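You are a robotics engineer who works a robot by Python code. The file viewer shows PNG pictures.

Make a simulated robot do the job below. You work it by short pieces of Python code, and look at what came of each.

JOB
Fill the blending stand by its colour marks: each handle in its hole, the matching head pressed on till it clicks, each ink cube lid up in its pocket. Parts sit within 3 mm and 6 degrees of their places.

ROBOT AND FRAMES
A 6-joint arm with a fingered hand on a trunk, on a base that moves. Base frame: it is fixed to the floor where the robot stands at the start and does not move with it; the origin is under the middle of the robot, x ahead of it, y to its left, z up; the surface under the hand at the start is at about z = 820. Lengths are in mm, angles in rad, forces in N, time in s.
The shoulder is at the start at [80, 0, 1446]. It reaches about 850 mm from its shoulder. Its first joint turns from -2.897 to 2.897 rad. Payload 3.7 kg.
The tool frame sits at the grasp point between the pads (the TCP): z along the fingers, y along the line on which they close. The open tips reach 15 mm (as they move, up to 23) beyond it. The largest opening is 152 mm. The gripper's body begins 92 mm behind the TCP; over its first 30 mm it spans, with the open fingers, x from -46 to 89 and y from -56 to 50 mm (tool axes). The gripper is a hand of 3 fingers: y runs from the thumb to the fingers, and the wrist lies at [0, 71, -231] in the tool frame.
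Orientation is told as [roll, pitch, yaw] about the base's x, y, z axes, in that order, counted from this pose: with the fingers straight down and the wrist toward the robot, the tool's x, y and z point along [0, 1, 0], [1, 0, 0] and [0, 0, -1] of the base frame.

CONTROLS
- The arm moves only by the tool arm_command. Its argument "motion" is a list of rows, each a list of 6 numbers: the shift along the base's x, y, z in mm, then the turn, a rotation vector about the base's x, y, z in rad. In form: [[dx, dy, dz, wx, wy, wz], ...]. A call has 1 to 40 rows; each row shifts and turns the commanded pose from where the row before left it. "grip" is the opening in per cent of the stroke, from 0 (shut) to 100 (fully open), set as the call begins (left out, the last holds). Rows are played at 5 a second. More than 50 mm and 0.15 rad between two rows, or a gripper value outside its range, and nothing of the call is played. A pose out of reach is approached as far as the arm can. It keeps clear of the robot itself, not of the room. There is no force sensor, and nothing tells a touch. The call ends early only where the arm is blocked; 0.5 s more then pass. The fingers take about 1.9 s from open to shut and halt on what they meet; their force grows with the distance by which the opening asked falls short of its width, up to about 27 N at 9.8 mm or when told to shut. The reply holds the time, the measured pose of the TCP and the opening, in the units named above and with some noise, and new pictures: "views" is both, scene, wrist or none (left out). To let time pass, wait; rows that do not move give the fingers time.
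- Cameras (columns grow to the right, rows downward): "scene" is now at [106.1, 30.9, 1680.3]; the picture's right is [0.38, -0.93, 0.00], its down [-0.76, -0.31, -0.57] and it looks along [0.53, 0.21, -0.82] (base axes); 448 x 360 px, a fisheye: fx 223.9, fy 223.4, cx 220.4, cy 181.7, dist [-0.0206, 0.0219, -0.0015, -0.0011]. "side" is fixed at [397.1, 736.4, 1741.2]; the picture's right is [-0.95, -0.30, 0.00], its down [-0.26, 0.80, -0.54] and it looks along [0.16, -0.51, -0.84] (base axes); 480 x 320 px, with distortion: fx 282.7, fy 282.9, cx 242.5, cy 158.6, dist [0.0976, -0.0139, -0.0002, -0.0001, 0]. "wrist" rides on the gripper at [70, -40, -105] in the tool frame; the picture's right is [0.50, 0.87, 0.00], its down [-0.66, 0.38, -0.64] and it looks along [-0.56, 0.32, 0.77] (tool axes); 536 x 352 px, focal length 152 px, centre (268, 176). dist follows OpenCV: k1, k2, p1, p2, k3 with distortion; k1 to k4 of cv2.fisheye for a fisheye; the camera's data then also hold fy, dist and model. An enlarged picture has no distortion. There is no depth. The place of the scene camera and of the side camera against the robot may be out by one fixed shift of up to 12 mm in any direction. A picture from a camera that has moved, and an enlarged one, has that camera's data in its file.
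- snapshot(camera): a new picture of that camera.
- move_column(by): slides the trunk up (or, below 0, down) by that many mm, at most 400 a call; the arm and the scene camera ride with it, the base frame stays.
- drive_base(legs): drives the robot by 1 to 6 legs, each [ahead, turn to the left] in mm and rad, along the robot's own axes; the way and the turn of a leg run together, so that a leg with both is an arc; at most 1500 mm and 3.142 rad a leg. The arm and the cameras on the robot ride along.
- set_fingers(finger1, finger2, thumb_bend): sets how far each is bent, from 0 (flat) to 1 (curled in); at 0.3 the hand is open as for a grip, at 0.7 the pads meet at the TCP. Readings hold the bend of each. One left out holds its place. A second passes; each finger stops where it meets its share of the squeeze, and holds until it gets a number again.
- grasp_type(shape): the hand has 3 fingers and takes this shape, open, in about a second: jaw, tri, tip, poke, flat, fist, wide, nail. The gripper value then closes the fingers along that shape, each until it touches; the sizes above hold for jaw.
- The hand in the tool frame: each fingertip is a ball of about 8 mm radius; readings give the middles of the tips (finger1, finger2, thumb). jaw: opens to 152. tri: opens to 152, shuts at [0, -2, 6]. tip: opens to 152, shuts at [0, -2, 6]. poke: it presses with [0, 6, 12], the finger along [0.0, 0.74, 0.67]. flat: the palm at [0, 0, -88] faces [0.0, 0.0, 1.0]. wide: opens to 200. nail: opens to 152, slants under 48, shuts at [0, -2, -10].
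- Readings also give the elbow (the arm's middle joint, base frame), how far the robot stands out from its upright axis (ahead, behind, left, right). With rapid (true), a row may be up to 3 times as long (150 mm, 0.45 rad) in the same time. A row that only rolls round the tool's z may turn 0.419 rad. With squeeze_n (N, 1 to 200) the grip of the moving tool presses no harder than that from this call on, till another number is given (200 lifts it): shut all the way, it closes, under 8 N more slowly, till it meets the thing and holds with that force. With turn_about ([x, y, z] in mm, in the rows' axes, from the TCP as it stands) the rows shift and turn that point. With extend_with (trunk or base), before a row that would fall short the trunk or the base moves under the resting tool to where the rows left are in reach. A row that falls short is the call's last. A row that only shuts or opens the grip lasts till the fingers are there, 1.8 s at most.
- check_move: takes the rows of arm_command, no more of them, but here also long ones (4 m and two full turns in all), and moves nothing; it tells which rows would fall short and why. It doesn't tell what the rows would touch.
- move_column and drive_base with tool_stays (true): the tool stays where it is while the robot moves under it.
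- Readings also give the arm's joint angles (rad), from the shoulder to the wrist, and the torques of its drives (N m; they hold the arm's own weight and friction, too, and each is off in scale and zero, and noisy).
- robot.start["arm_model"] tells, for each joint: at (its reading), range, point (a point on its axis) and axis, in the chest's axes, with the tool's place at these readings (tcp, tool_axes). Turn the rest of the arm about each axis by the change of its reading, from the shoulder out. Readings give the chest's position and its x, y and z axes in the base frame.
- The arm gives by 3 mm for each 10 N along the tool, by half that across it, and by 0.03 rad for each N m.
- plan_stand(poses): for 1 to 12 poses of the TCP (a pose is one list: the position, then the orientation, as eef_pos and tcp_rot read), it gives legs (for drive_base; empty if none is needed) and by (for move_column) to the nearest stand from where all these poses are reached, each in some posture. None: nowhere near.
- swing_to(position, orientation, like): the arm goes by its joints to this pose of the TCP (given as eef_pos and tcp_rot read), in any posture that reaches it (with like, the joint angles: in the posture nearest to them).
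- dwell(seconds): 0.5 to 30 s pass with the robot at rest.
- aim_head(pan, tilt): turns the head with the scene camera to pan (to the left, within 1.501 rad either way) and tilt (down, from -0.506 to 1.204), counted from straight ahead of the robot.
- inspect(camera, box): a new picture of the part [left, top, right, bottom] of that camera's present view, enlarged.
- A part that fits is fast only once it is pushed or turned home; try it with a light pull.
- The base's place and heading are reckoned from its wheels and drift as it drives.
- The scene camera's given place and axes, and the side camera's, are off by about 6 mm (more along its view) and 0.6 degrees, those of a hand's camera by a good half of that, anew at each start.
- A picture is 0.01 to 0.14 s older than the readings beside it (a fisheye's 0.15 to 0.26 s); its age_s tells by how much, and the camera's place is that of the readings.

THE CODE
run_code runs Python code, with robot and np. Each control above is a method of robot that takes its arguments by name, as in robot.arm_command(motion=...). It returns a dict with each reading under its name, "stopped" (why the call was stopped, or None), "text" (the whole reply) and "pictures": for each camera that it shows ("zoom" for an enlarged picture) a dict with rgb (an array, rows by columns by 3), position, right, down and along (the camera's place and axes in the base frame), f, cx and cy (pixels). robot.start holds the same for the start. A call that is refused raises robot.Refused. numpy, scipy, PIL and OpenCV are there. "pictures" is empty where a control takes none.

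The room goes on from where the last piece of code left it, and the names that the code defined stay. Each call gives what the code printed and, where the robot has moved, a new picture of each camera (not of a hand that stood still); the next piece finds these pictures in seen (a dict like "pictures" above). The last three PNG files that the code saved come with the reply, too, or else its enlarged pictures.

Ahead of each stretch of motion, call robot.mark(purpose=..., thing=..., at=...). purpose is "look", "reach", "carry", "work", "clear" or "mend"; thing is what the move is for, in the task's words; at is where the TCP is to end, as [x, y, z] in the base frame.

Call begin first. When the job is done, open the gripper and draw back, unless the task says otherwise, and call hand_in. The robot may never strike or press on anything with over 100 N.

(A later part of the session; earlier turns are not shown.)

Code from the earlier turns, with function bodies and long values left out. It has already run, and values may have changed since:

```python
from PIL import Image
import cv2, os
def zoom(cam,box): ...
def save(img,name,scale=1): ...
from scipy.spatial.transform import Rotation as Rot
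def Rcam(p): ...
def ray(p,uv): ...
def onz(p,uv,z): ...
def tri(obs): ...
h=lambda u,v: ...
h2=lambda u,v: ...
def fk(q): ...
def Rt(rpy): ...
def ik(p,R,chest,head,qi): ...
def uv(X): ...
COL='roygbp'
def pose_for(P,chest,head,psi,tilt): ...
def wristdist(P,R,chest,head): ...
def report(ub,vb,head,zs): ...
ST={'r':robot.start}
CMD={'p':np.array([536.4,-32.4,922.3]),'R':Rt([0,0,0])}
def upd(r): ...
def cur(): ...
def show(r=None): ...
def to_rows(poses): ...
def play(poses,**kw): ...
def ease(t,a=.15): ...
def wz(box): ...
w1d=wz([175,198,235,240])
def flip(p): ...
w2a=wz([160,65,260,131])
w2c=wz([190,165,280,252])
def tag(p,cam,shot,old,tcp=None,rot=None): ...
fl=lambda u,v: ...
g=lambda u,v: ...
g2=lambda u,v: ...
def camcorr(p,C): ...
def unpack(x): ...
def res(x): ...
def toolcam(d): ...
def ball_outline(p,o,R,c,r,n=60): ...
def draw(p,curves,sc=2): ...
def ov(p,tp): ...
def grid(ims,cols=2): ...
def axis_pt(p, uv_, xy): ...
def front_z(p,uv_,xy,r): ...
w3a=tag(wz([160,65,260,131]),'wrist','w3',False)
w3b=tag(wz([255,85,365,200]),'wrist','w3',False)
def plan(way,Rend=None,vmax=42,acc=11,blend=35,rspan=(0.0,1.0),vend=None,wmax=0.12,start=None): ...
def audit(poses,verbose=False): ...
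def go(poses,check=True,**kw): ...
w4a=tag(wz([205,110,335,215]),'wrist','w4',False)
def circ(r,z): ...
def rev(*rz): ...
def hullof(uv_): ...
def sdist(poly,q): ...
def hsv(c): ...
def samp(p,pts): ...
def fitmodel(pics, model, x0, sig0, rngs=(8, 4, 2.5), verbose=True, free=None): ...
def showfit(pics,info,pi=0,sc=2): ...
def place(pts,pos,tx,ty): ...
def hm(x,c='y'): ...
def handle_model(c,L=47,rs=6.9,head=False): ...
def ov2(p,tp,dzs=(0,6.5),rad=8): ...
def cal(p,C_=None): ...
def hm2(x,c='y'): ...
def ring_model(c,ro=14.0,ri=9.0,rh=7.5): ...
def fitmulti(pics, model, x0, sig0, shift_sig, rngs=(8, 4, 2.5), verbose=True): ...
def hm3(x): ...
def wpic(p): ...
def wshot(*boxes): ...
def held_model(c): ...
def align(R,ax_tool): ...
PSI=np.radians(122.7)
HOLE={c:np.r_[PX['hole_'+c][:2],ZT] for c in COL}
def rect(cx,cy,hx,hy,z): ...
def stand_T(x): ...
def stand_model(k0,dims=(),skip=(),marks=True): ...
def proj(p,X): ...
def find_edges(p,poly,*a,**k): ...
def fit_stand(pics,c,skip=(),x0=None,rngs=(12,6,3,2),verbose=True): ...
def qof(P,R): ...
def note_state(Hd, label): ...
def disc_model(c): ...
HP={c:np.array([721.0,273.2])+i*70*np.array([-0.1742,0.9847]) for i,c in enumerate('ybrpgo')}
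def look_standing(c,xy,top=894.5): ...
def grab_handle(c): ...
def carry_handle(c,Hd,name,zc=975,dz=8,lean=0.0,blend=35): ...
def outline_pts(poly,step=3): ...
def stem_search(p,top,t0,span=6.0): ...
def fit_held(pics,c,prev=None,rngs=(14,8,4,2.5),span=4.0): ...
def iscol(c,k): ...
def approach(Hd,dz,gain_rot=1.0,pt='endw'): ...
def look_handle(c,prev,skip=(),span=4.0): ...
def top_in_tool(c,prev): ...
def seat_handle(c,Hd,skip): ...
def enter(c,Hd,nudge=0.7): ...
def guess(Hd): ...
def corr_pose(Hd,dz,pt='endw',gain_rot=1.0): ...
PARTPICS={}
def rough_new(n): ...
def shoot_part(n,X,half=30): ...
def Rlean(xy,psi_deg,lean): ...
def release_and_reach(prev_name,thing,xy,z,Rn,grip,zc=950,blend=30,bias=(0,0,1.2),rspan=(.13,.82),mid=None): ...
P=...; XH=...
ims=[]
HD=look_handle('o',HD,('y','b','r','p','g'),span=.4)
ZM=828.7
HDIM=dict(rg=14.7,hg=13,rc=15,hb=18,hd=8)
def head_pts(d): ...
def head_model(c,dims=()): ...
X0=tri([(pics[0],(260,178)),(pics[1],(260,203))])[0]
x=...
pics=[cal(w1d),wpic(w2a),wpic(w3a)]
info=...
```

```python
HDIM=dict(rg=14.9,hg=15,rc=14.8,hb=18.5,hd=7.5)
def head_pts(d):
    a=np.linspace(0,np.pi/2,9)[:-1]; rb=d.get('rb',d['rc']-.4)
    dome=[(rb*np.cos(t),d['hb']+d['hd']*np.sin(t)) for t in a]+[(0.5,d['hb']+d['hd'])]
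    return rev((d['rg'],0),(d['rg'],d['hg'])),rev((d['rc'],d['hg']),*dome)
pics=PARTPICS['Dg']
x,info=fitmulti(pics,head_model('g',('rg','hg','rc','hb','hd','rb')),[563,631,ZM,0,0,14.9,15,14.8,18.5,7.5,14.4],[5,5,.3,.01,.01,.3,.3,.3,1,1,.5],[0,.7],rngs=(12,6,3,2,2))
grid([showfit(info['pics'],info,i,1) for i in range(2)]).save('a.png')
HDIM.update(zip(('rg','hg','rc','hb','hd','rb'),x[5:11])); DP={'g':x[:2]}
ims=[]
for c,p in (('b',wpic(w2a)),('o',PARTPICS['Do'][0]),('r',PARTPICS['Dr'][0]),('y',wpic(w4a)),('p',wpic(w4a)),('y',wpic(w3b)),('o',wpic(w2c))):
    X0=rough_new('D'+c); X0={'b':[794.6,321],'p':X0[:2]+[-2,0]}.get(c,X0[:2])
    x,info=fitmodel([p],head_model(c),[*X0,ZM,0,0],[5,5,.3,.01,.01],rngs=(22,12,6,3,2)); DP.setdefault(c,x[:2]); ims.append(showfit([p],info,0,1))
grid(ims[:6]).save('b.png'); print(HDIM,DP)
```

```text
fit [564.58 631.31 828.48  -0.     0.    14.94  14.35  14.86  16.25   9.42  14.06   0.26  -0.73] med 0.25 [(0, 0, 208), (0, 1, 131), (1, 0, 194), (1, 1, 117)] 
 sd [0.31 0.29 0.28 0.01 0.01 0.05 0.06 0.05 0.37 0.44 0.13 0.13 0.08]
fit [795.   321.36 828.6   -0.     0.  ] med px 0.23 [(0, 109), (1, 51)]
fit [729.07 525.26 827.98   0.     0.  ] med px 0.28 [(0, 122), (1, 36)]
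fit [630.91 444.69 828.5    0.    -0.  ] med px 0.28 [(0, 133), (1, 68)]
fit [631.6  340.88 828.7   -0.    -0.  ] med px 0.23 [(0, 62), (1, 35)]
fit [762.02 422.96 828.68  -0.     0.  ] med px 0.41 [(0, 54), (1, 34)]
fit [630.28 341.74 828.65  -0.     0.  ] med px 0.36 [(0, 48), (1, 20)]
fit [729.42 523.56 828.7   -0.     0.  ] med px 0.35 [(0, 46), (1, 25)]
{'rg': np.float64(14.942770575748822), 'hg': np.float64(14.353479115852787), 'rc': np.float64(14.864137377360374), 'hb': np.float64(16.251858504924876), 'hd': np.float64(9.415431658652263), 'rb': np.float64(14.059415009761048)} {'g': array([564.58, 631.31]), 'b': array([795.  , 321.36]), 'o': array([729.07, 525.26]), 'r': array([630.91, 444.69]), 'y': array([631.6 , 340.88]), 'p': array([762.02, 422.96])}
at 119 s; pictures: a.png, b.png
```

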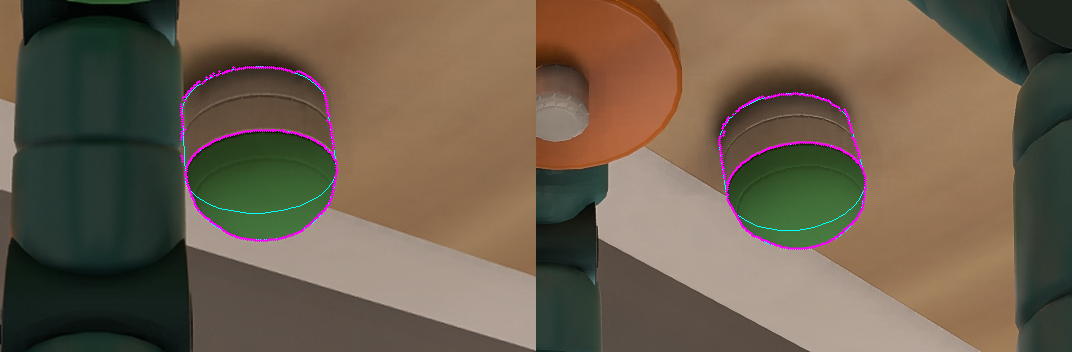

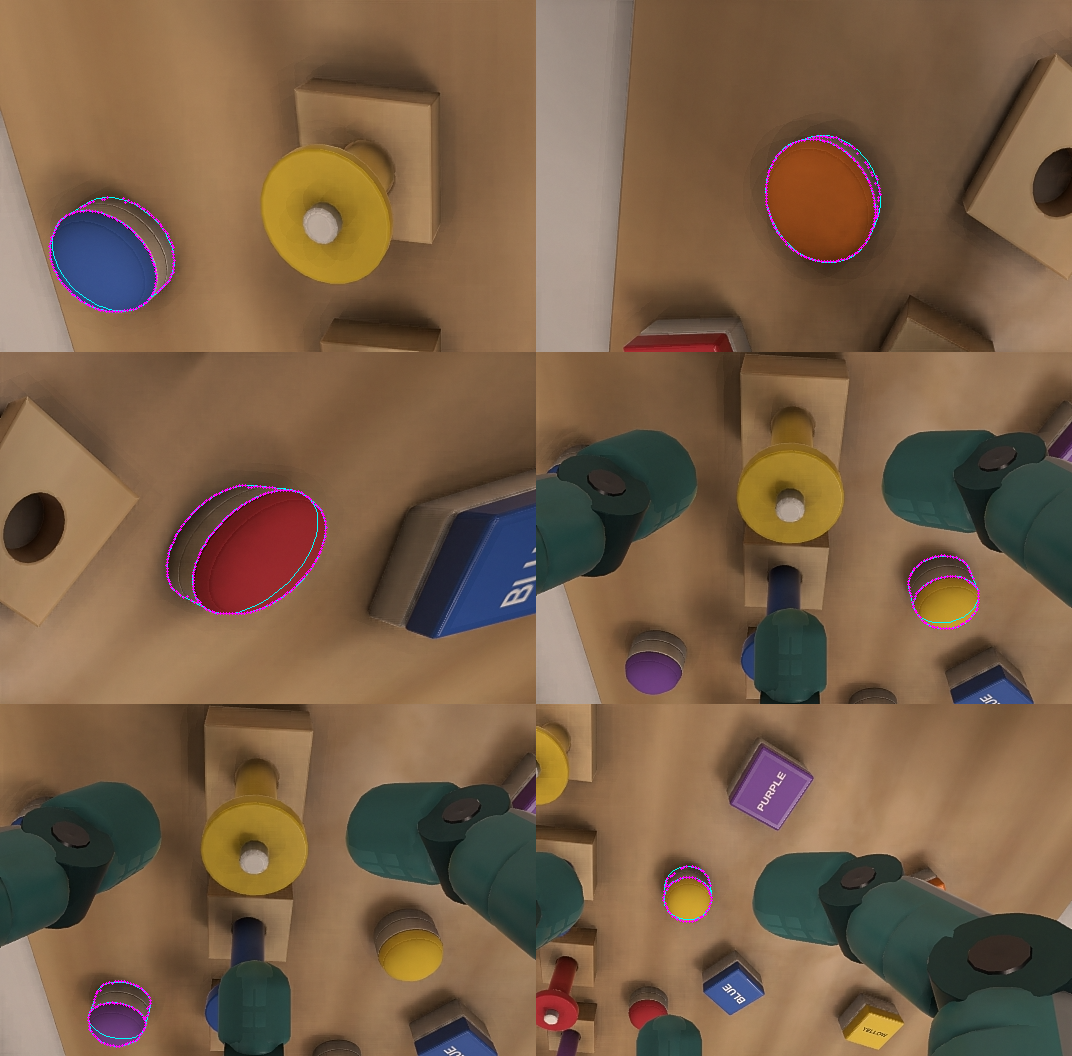

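```python
for k in HDIM: HDIM[k]=float(HDIM[k])
HDIM.update(rg=14.95,hg=14.5,rc=14.85,hb=16.4,hd=9.4,rb=14.1)
def rbox(hw,z0,z1,rc=1.5,re=1.0):
    out=[]
    for z,ins in ((z0,0),(z1-re,0),(z1-re*.3,re*.3),(z1,re)):
        for k,(sx,sy) in enumerate(((1,1),(-1,1),(-1,-1),(1,-1))):
            for t in np.linspace(0,np.pi/2,5)+k*np.pi/2:
                r_=max(rc-ins,.2); out.append([sx*(hw-rc)+r_*np.cos(t),sy*(hw-rc)+r_*np.sin(t),z])
    return np.array(out)
CDIM=dict(wb=15.8,hb=12.5,wl=15.5,l0=13.5,l1=23.5)
def cube_T(x): 
    R=Rot.from_rotvec([x[4]/100,x[5]/100,0]).as_matrix()@Rot.from_rotvec([0,0,x[3]/100]).as_matrix(); return lambda a:np.atleast_2d(a)@R.T+x[:3]
def cube_model(c,dims=()):
    def m(x):
        d=dict(CDIM); d.update(zip(dims,x[6:])); T=cube_T(x)
        return [(T(rbox(d['wl'],d['l0'],d['l1'])),c,None,[]),(T(rbox(d['wb'],0,d['hb'])),'notfinger','any',[0])]
    return m
def cube_init(p,c,X0):
    # coarse: lid mask -> best place and turn
    m=iscol(p['rgb'].reshape(-1,3).astype(float),c).reshape(p['rgb'].shape[:2]).astype(np.uint8)
    best=None
    for dx in range(-6,7,2):
        for dy in range(-6,7,2):
            for th in np.arange(0,157,8):
                x=np.array([X0[0]+dx,X0[1]+dy,ZM,th,0,0]); poly=hullof(proj(p,cube_T(x)(rbox(15.5,13.5,23.5)[::2])))
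                k=np.zeros_like(m); cv2.fillConvexPoly(k,np.round(poly).astype(np.int32),1); s_=2*int((k&m).sum())-int(k.sum())
                if best is None or s_>best[0]: best=(s_,x)
    return best[1]
CP={}
x0=cube_init(PARTPICS['Cr'][1],'r',rough_new('Cr')); print(x0)
x,info=fitmulti(PARTPICS['Cr'][::-1],cube_model('r',('wb','hb','wl','l0','l1')),[*x0,15.8,12.5,15.5,13.5,23.5],[3,3,.2,10,.01,.01,.5,.5,.5,1,1],[0,1],rngs=(12,6,3,2))
ims=[showfit(info['pics'],info,i,1) for i in range(2)]; CP['r']=x[:4]
for c in 'gyb':
    p=PARTPICS['C'+c][0]; x0=cube_init(p,c,rough_new('C'+c))
    x,info=fitmodel([p],cube_model(c,('wb','hb','wl','l0','l1')),[*x0,15.8,12.5,15.5,13.5,23.5],[3,3,.2,10,.01,.01,.5,.5,.5,1,1],rngs=(14,7,3,2)); ims.append(showfit([p],info,0,1)); CP[c]=x[:4]
grid(ims).save('a.png')
```

```text
[736.57 603.41 828.7   72.     0.     0.  ]
fit [735.88 602.8  828.68  73.05   0.    -0.    15.98  12.5   15.96  12.83  20.99  -0.15   0.68] med 0.21 [(0, 0, 219), (0, 1, 70), (1, 0, 194), (1, 1, 147)] 
 sd [0.05 0.07 0.2  0.16 0.01 0.01 0.05 0.5  0.04 0.13 0.12 0.06 0.1 ]
fit [517.68 518.99 828.7   60.39  -0.     0.    16.33  12.72  15.06  12.34  22.48] med px 0.12 [(0, 118), (1, 80)]
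fit [460.41 407.3  828.73 147.69  -0.     0.    16.16  12.43  16.    12.75  21.74] med px 0.24 [(0, 202), (1, 135)]
fit [579.75 402.34 828.69 100.93  -0.    -0.    15.23  12.3   14.38  18.4   24.35] med px 0.2 [(0, 101), (1, 109)]
at 119 s; pictures: a.png
```

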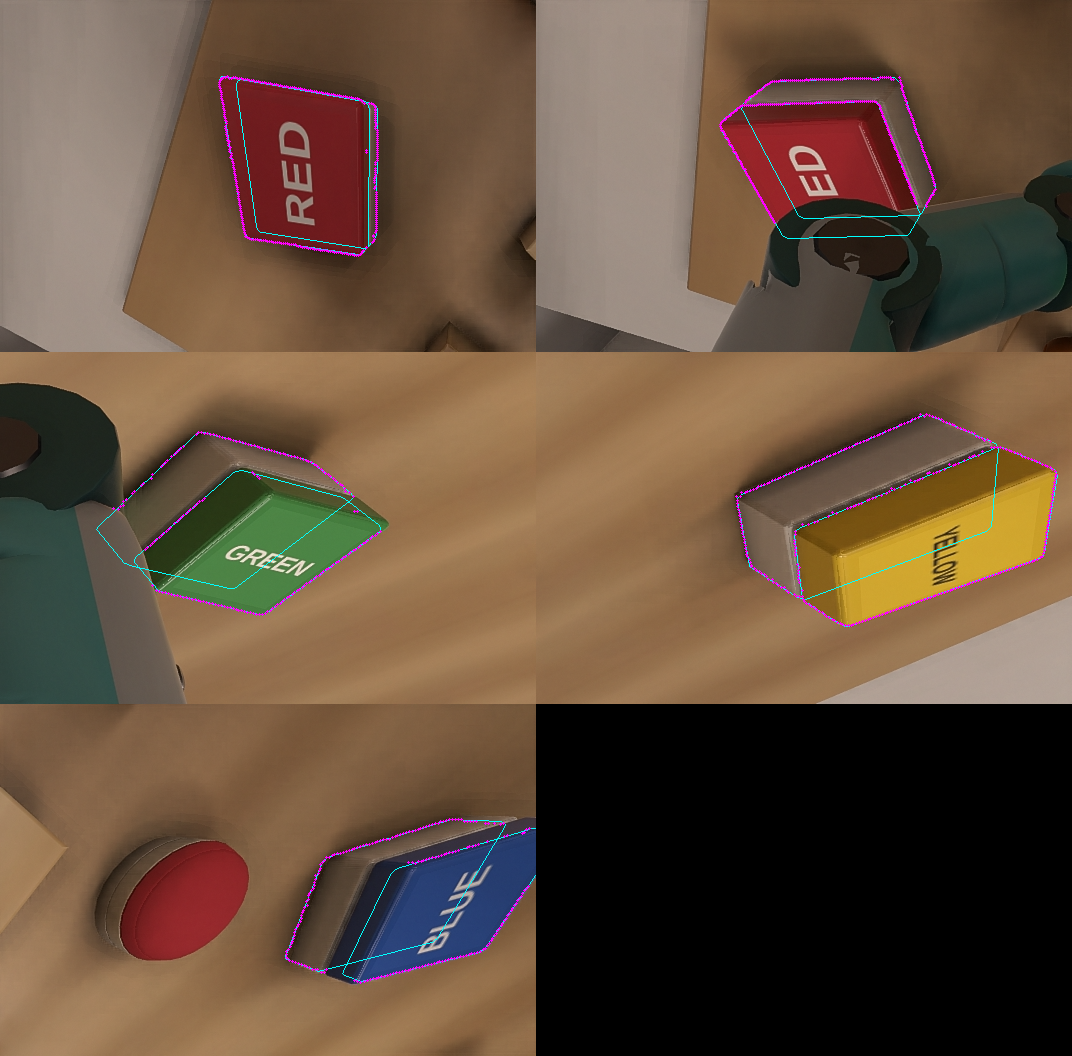

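```python
CDIM=dict(wb=16.0,hb=12.3,wl=16.0,l0=12.8,l1=21.1)
sC=cal(tag(zoom('scene',[185,140,300,215]),'scene','s4',False))
ims=[]
for c,p in (('p',wpic(w3b)),('b',wpic(w3b)),('y',wpic(w3b)),('g',PARTPICS['Cg'][0]),('o',sC),('p',sC),('y',sC),('b',sC),('g',sC)):
    x0=cube_init(p,c,rough_new('C'+c))
    x,info=fitmodel([p],cube_model(c),x0,[3,3,.2,10,.01,.01],rngs=(5,3,2)); ims.append(showfit([p],info,0,1).resize((536,352)))
    if c!='r' and (p is not sC or c=='o'): CP[c]=x[:4]
grid(ims[:6]).save('a.png')
CP['o']=CP['o']+[0,0,0,0]; print({k:(v[:2].round(1).tolist(),round(np.degrees(v[3]/100),1)) for k,v in CP.items()})
def sq_dist(pts,c,hw,th):
    d=(pts-c)@np.array([[np.cos(th),-np.sin(th)],[np.sin(th),np.cos(th)]]); q=np.abs(d)-hw
    return np.linalg.norm(np.maximum(q,0),axis=1)+np.minimum(q.max(1),0)
BLK=[HP[c]+[-.4,.2] for c in HP]
def clearance(xy,psi,heads,cubes,r0=29,r1=45):
    pts=np.array([np.array(xy)+r_*np.array([np.cos(a),np.sin(a)]) for a in np.radians([psi+60,psi-60,psi+180]) for r_ in np.linspace(r0,r1,5)])
    d=[sq_dist(pts,b,18,.177).min() for b in BLK]+[sq_dist(pts,CP[k][:2],16,CP[k][3]/100).min() for k in cubes]+[np.linalg.norm(pts-DP[k],axis=1).min()-15 for k in heads]
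    return min(d)-10.5
sh=np.array([147.2,184.9])
for c in COL:
    xy=DP[c]; az=np.degrees(np.arctan2(*(xy-sh)[::-1])); s_=f'{c} az {az:.0f} dist {np.linalg.norm(xy-sh):.0f}:'
    for rel in range(100,171,10):
        s_+=f' [{az+rel:.0f}: {clearance(xy,az+rel,[k for k in COL if k!=c],COL):.0f}]'
    print(s_)
    print('    lean needed', [(z,next(t for t in range(30) if wristdist([*xy,845],pose_for([*xy,845],[68.4,170.8,z],.1772,np.radians(az+160),np.radians(t))[0],[68.4,170.8,z],.1772)[0]<602),round(wristdist([*xy,845],Rt([0,0,np.radians(az+160)]),[68.4,170.8,z],.1772)[1])) for z in (1100,1130,1176,1220)])
```

```text
fit [605.54 266.01 828.68 135.76   0.    -0.  ] med px 0.16 [(0, 37), (1, 37)]
fit [578.23 401.35 828.73 100.39  -0.     0.  ] med px 0.16 [(0, 43), (1, 31)]
fit [461.21 408.74 828.73 147.4    0.     0.  ] med px 0.22 [(0, 53), (1, 30)]
fit [517.8  518.49 829.34  59.79  -0.     0.  ] med px 0.39 [(0, 123), (1, 88)]
fit [493.01 307.54 828.69  79.45  -0.     0.  ] med px 0.3 [(0, 53), (1, 29)]
fit [611.93 265.01 828.69 136.79   0.     0.  ] med px 0.19 [(0, 44), (1, 25)]
fit [466.15 407.61 828.69 146.91   0.     0.  ] med px 0.19 [(0, 42), (1, 20)]
fit [581.82 400.29 828.7  101.22  -0.     0.  ] med px 0.19 [(0, 48), (1, 24)]
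fit [522.85 517.9  828.7   60.91   0.     0.  ] med px 0.25 [(0, 47), (1, 17)]
{'r': ([735.9, 602.8], np.float64(41.9)), 'g': ([517.8, 518.5], np.float64(34.3)), 'y': ([461.2, 408.7], np.float64(84.5)), 'b': ([578.2, 401.3], np.float64(57.5)), 'p': ([605.5, 266.0], np.float64(77.8)), 'o': ([493.0, 307.5], np.float64(45.5))}
r az 28 dist 549: [128: 6] [138: 2] [148: -4] [158: -7] [168: -6] [178: -4] [188: -2] [198: -9]
    lean needed [(1100, 0, 904), (1130, 0, 919), (1176, 0, 945), (1220, 0, 974)]
o az 30 dist 674: [130: 5] [140: -0] [150: -8] [160: -15] [170: -11] [180: -5] [190: 1] [200: -5]
    lean needed [(1100, 2, 1086), (1130, 3, 1099), (1176, 4, 1120), (1220, 7, 1141)]
y az 18 dist 509: [118: 18] [128: 24] [138: 20] [148: 14] [158: 9] [168: 6] [178: 3] [188: 2]
    lean needed [(1100, 0, 881), (1130, 0, 895), (1176, 0, 921), (1220, 0, 949)]
g az 47 dist 611: [147: 30] [157: 25] [167: 21] [177: 19] [187: 19] [197: 23] [207: 29] [217: 36]
    lean needed [(1100, 0, 954), (1130, 0, 970), (1176, 0, 997), (1220, 0, 1029)]
b az 12 dist 662: [112: 11] [122: 12] [132: 13] [142: 10] [152: 11] [162: 15] [172: 20] [182: 25]
    lean needed [(1100, 0, 1030), (1130, 0, 1049), (1176, 1, 1091), (1220, 4, 1139)]
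p az 21 dist 659: [121: -6] [131: -7] [141: -6] [151: -4] [161: 1] [171: 8] [181: 16] [191: 18]
    lean needed [(1100, 0, 1023), (1130, 0, 1041), (1176, 0, 1079), (1220, 3, 1139)]
at 119 s; pictures: a.png
```

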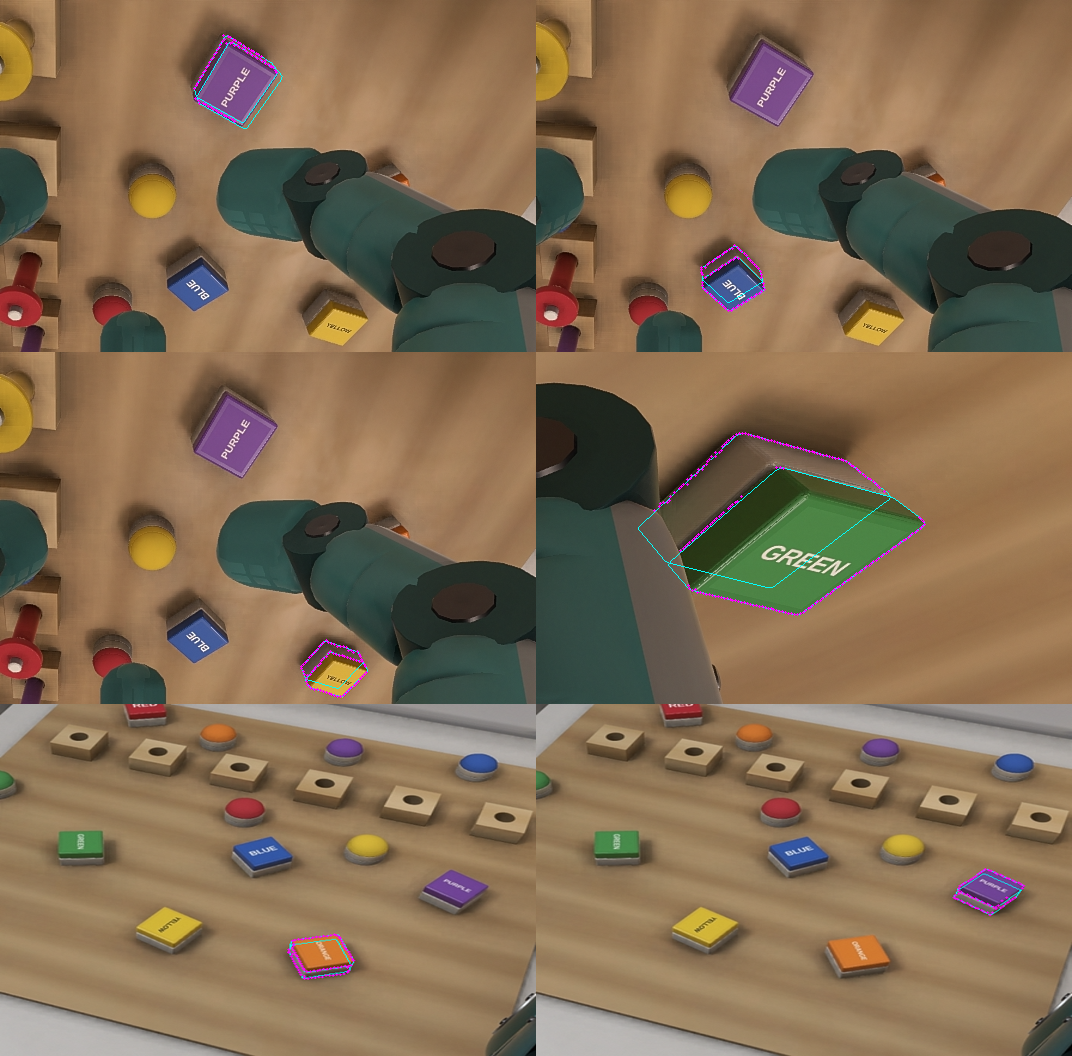

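```python
CP['p'][:2]=[607.5,266]; CP['o'][:2]=[488.5,308.5]; DP['y']=np.array([631.2,341.2])
def look_head_mat(c):
    pics=wshot([215,112,320,205])
    x,info=fitmodel(pics,head_model(c),[*DP[c],ZM,0,0],[4,4,.7,.01,.01],rngs=(20,10,5,2.5,2)); P,R=pics[0]['P'],pics[0]['R']
    print(' head - tcp',x[:3]-P); showfit(pics,info).save('a.png'); return x[:3],P,R
r=release_and_reach('orange handle','yellow head',DP['y'],852,Rt([0,0,np.radians(140)]),28.5,zc=(950,908),bias=(-.5,0,2.0))
if r: XD,P,R=look_head_mat('y')
d8=tag(zoom('side',[185,150,275,225]),'side','side',False); save(d8,'b.png',2)
```

```text
rows 15 ik err 0.0 elbow min 1.39 q6 min -1.96 q7 -2.56 elbow z 942
opened to 42.1
t 124.1 stopped None pos [631.8 341.6 851. ] rot [0.001, -0.002, 2.44] gap 43.2 
 tips [[25.7, 14.8, 5.8], [-26.0, 14.7, 6.1], [-0.4, -30.0, 6.1]] 
 q [-0.26, 0.721, 0.0, 1.541, -0.654, -1.855, -2.325] elbow [374.9, 293.4, 941.7] chest [68.5, 170.9, 1175.7] 
 tq [0.4, 14.64, -1.47, 5.65, -0.57, 0.28, 0.1] | cmd-meas [-1.1 -0.4  3. ] [-1. -2.  3.]
fit [631.29 341.61 827.03   0.     0.  ] med px 0.25 [(0, 129), (1, 61)]
 head - tcp [ -0.7   -0.12 -24.41]
at 124 s; pictures: scene, wrist, side, a.png, b.png
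```

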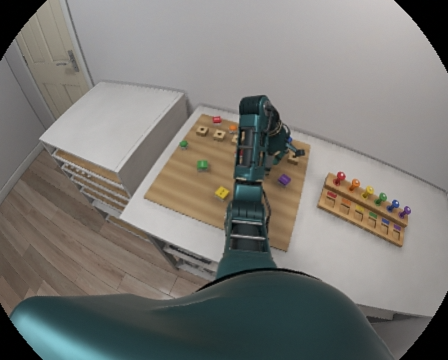

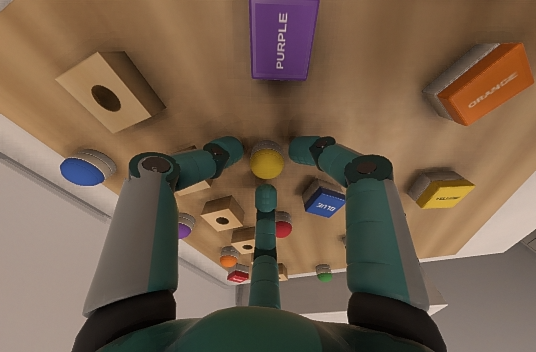

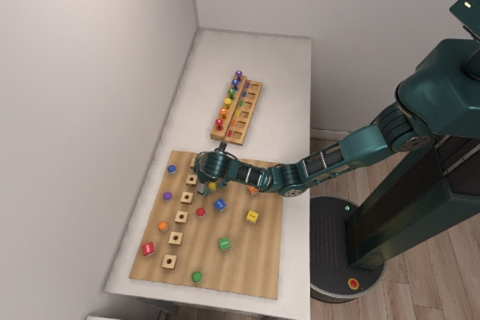

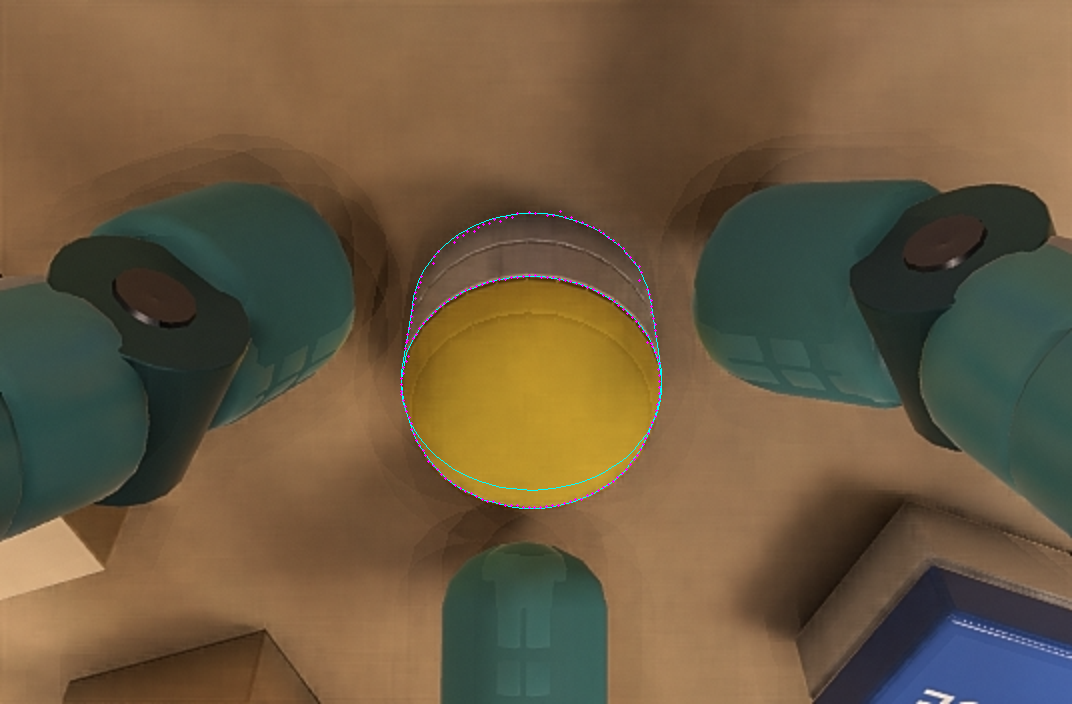

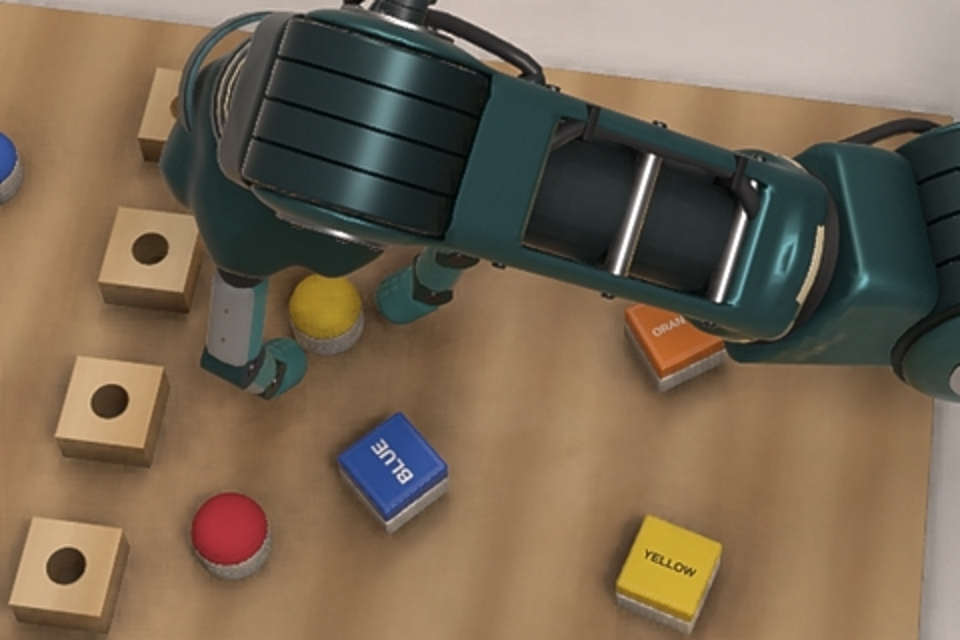

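```python
for c in 'poyb':
    p=shoot_part('C'+c,np.r_[CP[c][:2],845],26)
    x,info=fitmodel([p],cube_model(c),[*CP[c],0,0],[3,3,.3,10,.01,.01],rngs=(20,10,5,3,2))
    if info['med']<.5: CP[c]=x[:4]
pD=wshot([235,128,299,192])[0]
robot.mark(purpose='reach',thing='yellow head',at=[631,341,845])
play(plan([CMD['p']+np.r_[(XD-P)[:2]*.7,-6.8]],acc=5,vend=4)); show()
play([(CMD['p'],CMD['R'])],grip=0,squeeze_n=200); show()
def head_held(c,prev=None,rngs=(20,10,5,2.5,2),tsig=3):
    pics=wshot([222,122,312,212]); P,R=pics[0]['P'],pics[0]['R']
    base=P+R@(prev['base'] if prev else np.array([0,0,15.])); ax=R@prev['ax'] if prev else np.array([0,0,1.])
    x,info=fitmodel(pics,head_model(c),[*base,-ax[1]*100,ax[0]*100],[3,3,4,tsig,tsig],rngs=rngs)
    ax=Rot.from_rotvec([x[3]/100,x[4]/100,0]).as_matrix()[:,2]
    Hd={'base':R.T@(x[:3]-P),'ax':R.T@ax,'basew':x[:3],'axw':ax,'P':P,'R':R,'info':info,'pics':pics}
    print(' base in tool',Hd['base'],'lean',ax[:2]*100,'sd',info['sd']); return Hd
HH=head_held('y'); showfit(HH['pics'],HH['info']).save('a.png'); save(pD,'b.png',2)
d8=tag(zoom('side',[197,170,227,200]),'side','side',False); save(d8,'c.png',2)
```

```text
fit [609.85 265.4  827.03 136.4   -0.    -0.  ] med px 0.21 [(0, 222)]
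fit [490.59 308.1  828.19  79.78   0.     0.  ] med px 0.27 [(0, 232), (1, 126)]
fit [464.12 407.27 829.02 144.11   0.     0.  ] med px 0.81 [(0, 204), (1, 108)]
fit [579.69 400.21 828.46 100.35   0.    -0.  ] med px 0.25 [(0, 93), (1, 93)]
t 124.8 stopped None pos [630.8 341.7 844.8] rot [-0.001, -0.002, 2.44] gap 43.2 
 tips [[25.7, 14.8, 5.8], [-26.0, 14.7, 6.1], [-0.4, -30.0, 6.1]] 
 q [-0.262, 0.707, 0.0, 1.541, -0.653, -1.845, -2.316] elbow [369.4, 292.0, 937.0] chest [68.5, 170.8, 1175.7] 
 tq [0.24, 14.65, -1.42, 5.8, -0.58, 0.2, 0.1] | cmd-meas [-0.59 -0.59  2.4 ] [-2. -1.  3.]
t 126.3 stopped None pos [630.6 341.8 845. ] rot [-0.001, -0.002, 2.44] gap 26.1 
 tips [[18.3, 9.8, 4.7], [-17.3, 9.8, 5.2], [-0.5, -18.8, 5.2]] 
 q [-0.262, 0.707, 0.0, 1.541, -0.653, -1.845, -2.316] elbow [369.4, 292.0, 937.0] chest [68.5, 170.8, 1175.7] 
 tq [0.5, 14.74, -1.4, 5.23, -0.58, 0.24, 0.08] | cmd-meas [-0.39 -0.69  2.2 ] [-2. -1.  3.]
fit [629.28 341.77 829.44   3.29   0.79] med px 0.33 [(0, 89), (1, 34)]
 base in tool [ 0.47  0.43 16.09] lean [ 0.79 -3.29] sd [0.2  0.57 0.34 1.81 1.26]
at 126 s; pictures: scene, wrist, side, a.png, b.png, c.png
```

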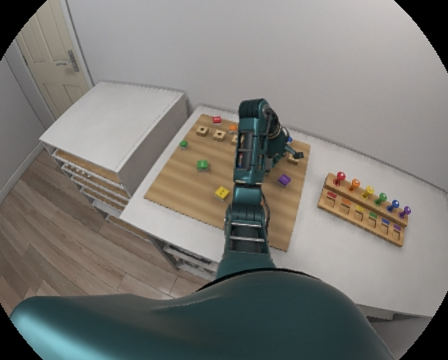

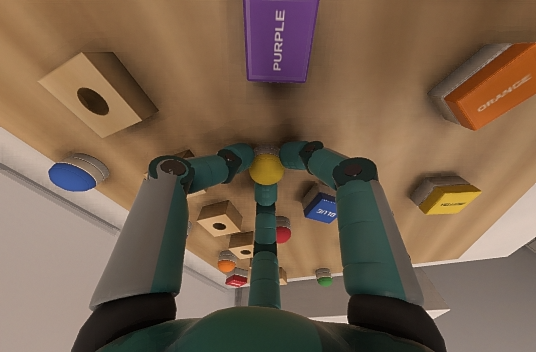

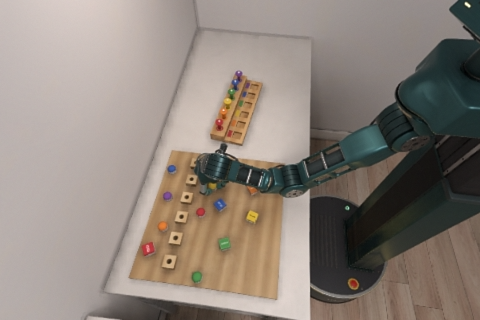

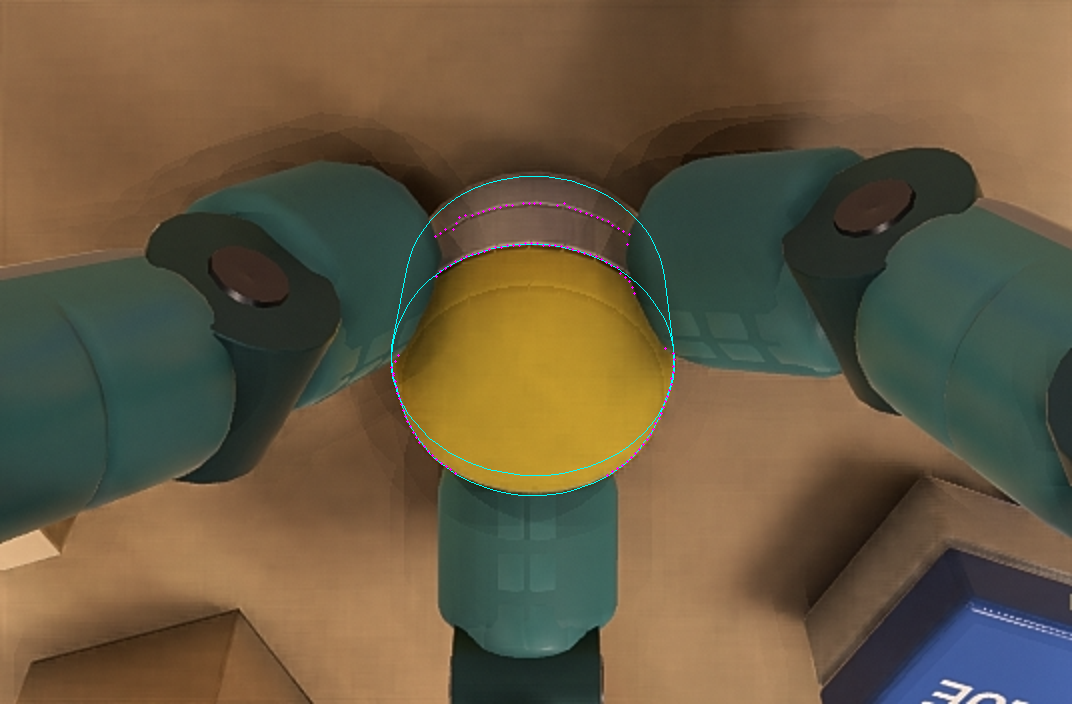

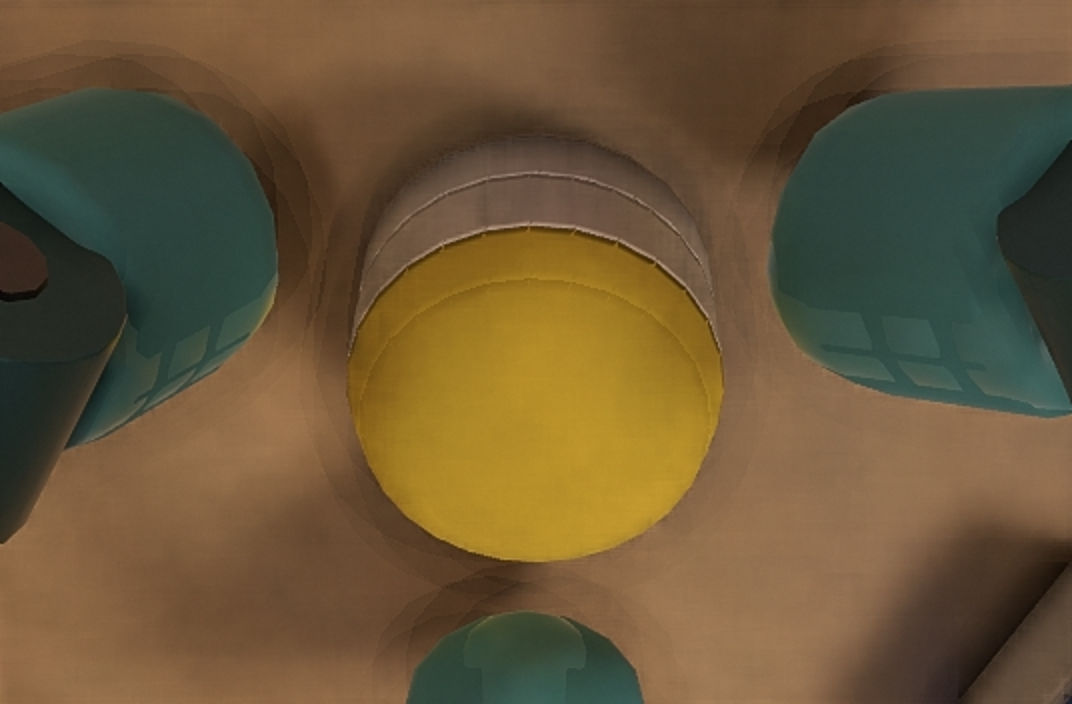

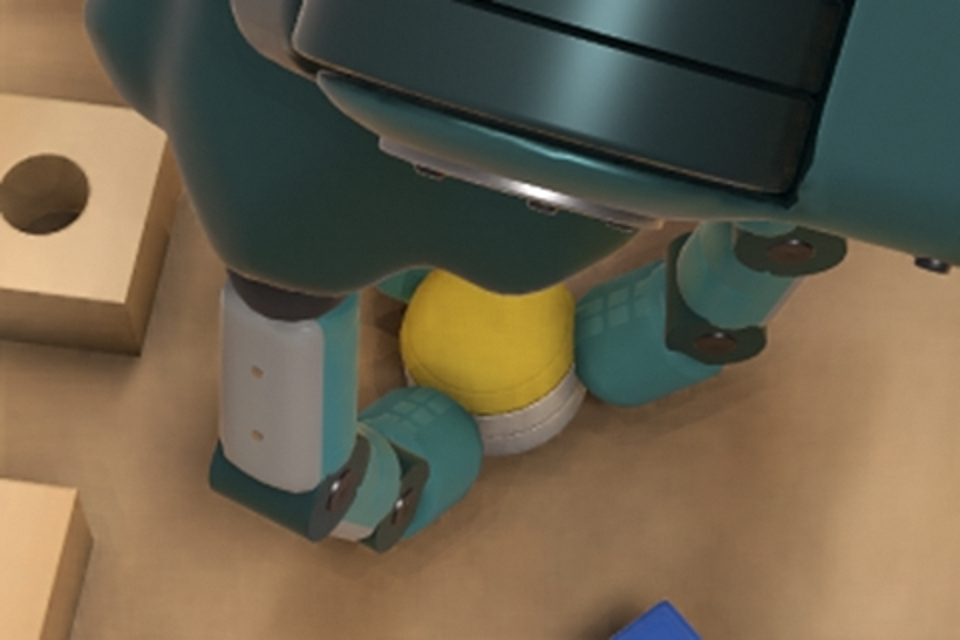

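```python
HDIM=dict(rg=15.0,hl=7.0,hg=14.5,rc=14.7,rb=14.0,hb=19.5,hd=6.3)
def head_model(c,dims=(),full=True):
    def m(x):
        d=dict(HDIM); d.update(zip(dims,x[5:])); T=lambda a:place(a,x[:3],x[3]/100,x[4]/100)
        a=np.linspace(0,np.pi/2,9)[:-1]; dome=[(d['rb']*np.cos(t),d['hb']+d['hd']*np.sin(t)) for t in a]+[(0.5,d['hb']+d['hd'])]
        out=[(T(rev((d['rc'],d['hg']),*dome)),c,None,[])]
        if full: out+=[(T(rev((d['rg'],d['hl']),(d['rg'],d['hg']-.5))),'notfinger','any',[0]),(T(rev((d['rg']-.3,0),(d['rg'],.4),(d['rg'],d['hl']))),'notfinger','any',[0,1])]
        return out
    return m
def fit_head(pics,c,x0,sig,dims=(),big=(20,10,5,2.5)):
    x,info=fitmodel(pics,head_model(c,full=False),x0[:5],np.r_[sig[:3],.01,.01],rngs=big,verbose=False)
    return fitmodel(pics,head_model(c,dims),np.r_[x[:3],x0[3:]],sig,rngs=(4,2.5,2))
DN=('hl','hg','rc','rb','hb','hd')
x,info=fit_head([pD],'y',[631.3,341.6,828.2,0,0]+[HDIM[k] for k in DN],[3,3,2,.01,.01,1,1,.5,1,2,2],DN); im1=showfit([pD],info,0,1)
x2,info=fit_head([PARTPICS['Dg'][1]],'g',[564.6,631.3,828.2,0,0]+[HDIM[k] for k in DN],[3,3,2,.01,.01,1,1,.5,1,2,2],DN); im2=showfit([PARTPICS['Dg'][1]],info,0,1)
x3,info=fit_head([PARTPICS['Dr'][0]],'r',[630.9,444.7,828.2,0,0]+[HDIM[k] for k in DN],[3,3,2,.01,.01,1,1,.5,1,2,2],DN); im3=showfit([PARTPICS['Dr'][0]],info,0,1)
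x4,info=fit_head([PARTPICS['Dg'][0]],'g',[564.6,631.3,828.2,0,0]+[HDIM[k] for k in DN],[3,3,2,.01,.01,1,1,.5,1,2,2],DN); im4=showfit([PARTPICS['Dg'][0]],info,0,1)
grid([im1,im2,im3,im4]).save('a.png')
```

```text
fit [631.39 342.24 825.51   0.     0.     7.16  15.14  14.97  13.82  19.09   5.17] med px 0.23 [(0, 187), (1, 83), (2, 76)]
fit [563.17 632.37 827.42  -0.     0.     6.91  14.93  14.97  13.75  18.41   7.14] med px 0.24 [(0, 129), (1, 65), (2, 61)]
fit [629.96 444.2  826.19   0.    -0.     7.21  15.35  14.99  13.79  19.41   4.84] med px 0.16 [(0, 133), (1, 60), (2, 55)]
fit [563.9  631.94 827.62  -0.     0.     6.69  14.63  14.91  14.09  16.7    9.32] med px 0.2 [(0, 139), (1, 72), (2, 68)]
at 126 s; pictures: a.png
```

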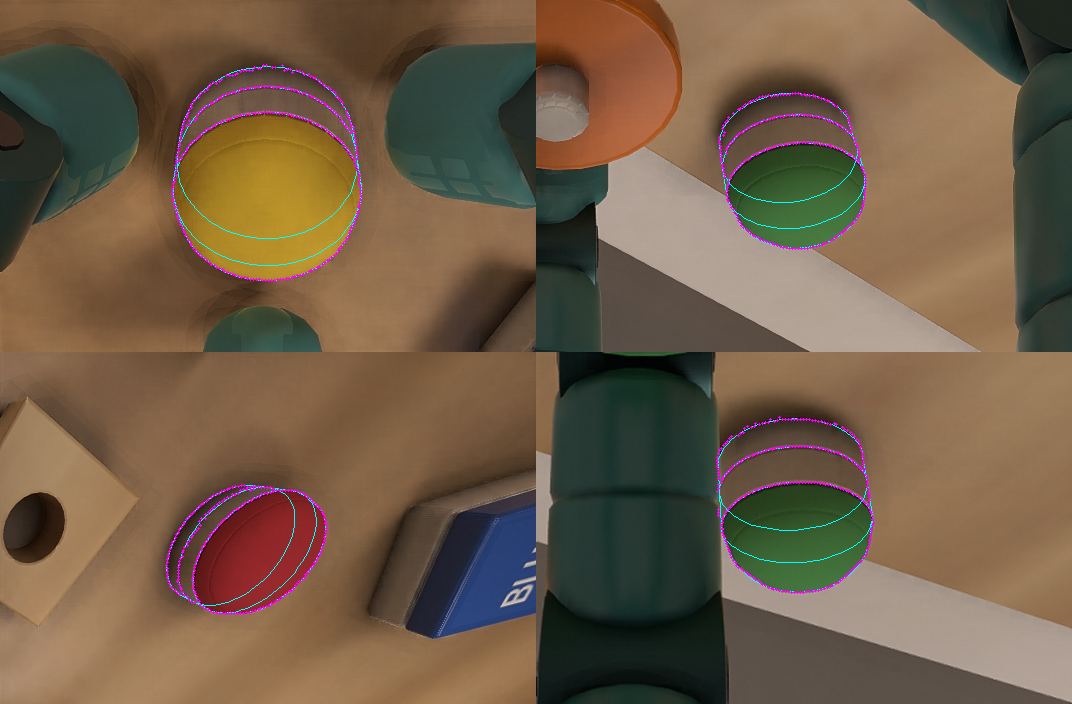

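```python
HDIM=dict(rg=14.8,hl=7.0,hg=15.0,rc=14.77,rb=13.65,hb=19.0,hd=5.6)
ZD=899.7
def head_held(c,prev=None,tsig=1.5,pics=None,zsig=3):
    pics=pics or wshot([228,126,304,202]); P,R=pics[0]['P'],pics[0]['R']
    base=P+R@(prev['base'] if prev else np.array([0,0,16.])); ax=R@prev['ax'] if prev else np.array([0,0,1.])
    x,info=fit_head(pics,c,np.array([*base,-ax[1]*100,ax[0]*100]),[3,3,zsig,tsig,tsig])
    ax=Rot.from_rotvec([x[3]/100,x[4]/100,0]).as_matrix()[:,2]
    Hd={'base':R.T@(x[:3]-P),'ax':R.T@ax,'basew':x[:3],'axw':ax,'P':P,'R':R,'info':info,'pics':pics}
    print(' base in tool',Hd['base'],'lean',ax[:2]*100,'sd',info['sd']); return Hd
HH=head_held('y'); showfit(HH['pics'],HH['info']).save('b.png')
HH['ax']=HH['R'].T@np.array([0,0,1.])
def carry_head(c,Hd,name,zc=(935,958),dz=9.5,blend=(35,24),rspan=(.1,.85)):
    Rd=align(Rt([0,0,PSI]),Hd['ax']); tgt=np.r_[HOLE[c][:2],ZD+dz]-Rd@Hd['base']+[-.5,0.8,1.8]
    Rd=Rot.from_rotvec([.001,.002,0]).as_matrix()@Rd
    P=CMD['p']; ps=plan([[P[0],P[1],zc[0]],[tgt[0],tgt[1],zc[1]],tgt],Rd,blend=list(blend),vend=6,acc=10,rspan=rspan)
    low=[p[2] for p,R in ps if p[1]<175 and np.linalg.norm(p[:2]-tgt[:2])>20]; print('lowest over the stand',round(min(low)) if low else None)
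    robot.mark(purpose='carry',thing=name,at=(tgt-[0,0,dz]).round().tolist())
    r=go(ps)
    if r: show()
    return r
r=carry_head('y',HH,'yellow head',zc=(940,955))
pa=wshot([228,118,304,194],[150,0,330,120]); save(pa[0],'a.png',2)
d8=tag(zoom('side',[214,84,244,114]),'side','side',False); save(d8,'c.png',2)
```

```text
fit [629.03 340.58 829.51  -0.23   1.49] med px 0.23 [(0, 106), (1, 42), (2, 44)]
 base in tool [ 1.55 -0.14 16.02] lean [1.49 0.23] sd [0.09 0.1  0.14 0.36 0.63]
lowest over the stand 947
rows 16 ik err 4.4 elbow min 1.27 q6 min -2.01 q7 -2.6 elbow z 942
t 129.8 stopped None pos [696.6  -6.9 925.2] rot [-0.002, 0.0, 2.149] gap 26.1 
 tips [[18.3, 9.8, 4.7], [-17.3, 9.8, 5.2], [-0.5, -18.8, 5.2]] 
 q [0.436, 0.984, 0.0, 1.278, -0.447, -1.693, -2.59] elbow [439.0, 109.9, 1017.1] chest [68.6, 170.8, 1175.7] 
 tq [0.7, 17.2, -1.36, 6.06, -0.46, 0.39, 0.09] | cmd-meas [ 0.04 -0.56  1.82] [ 1.  5. -7.]
at 130 s; pictures: scene, wrist, side, b.png, a.png, c.png
```

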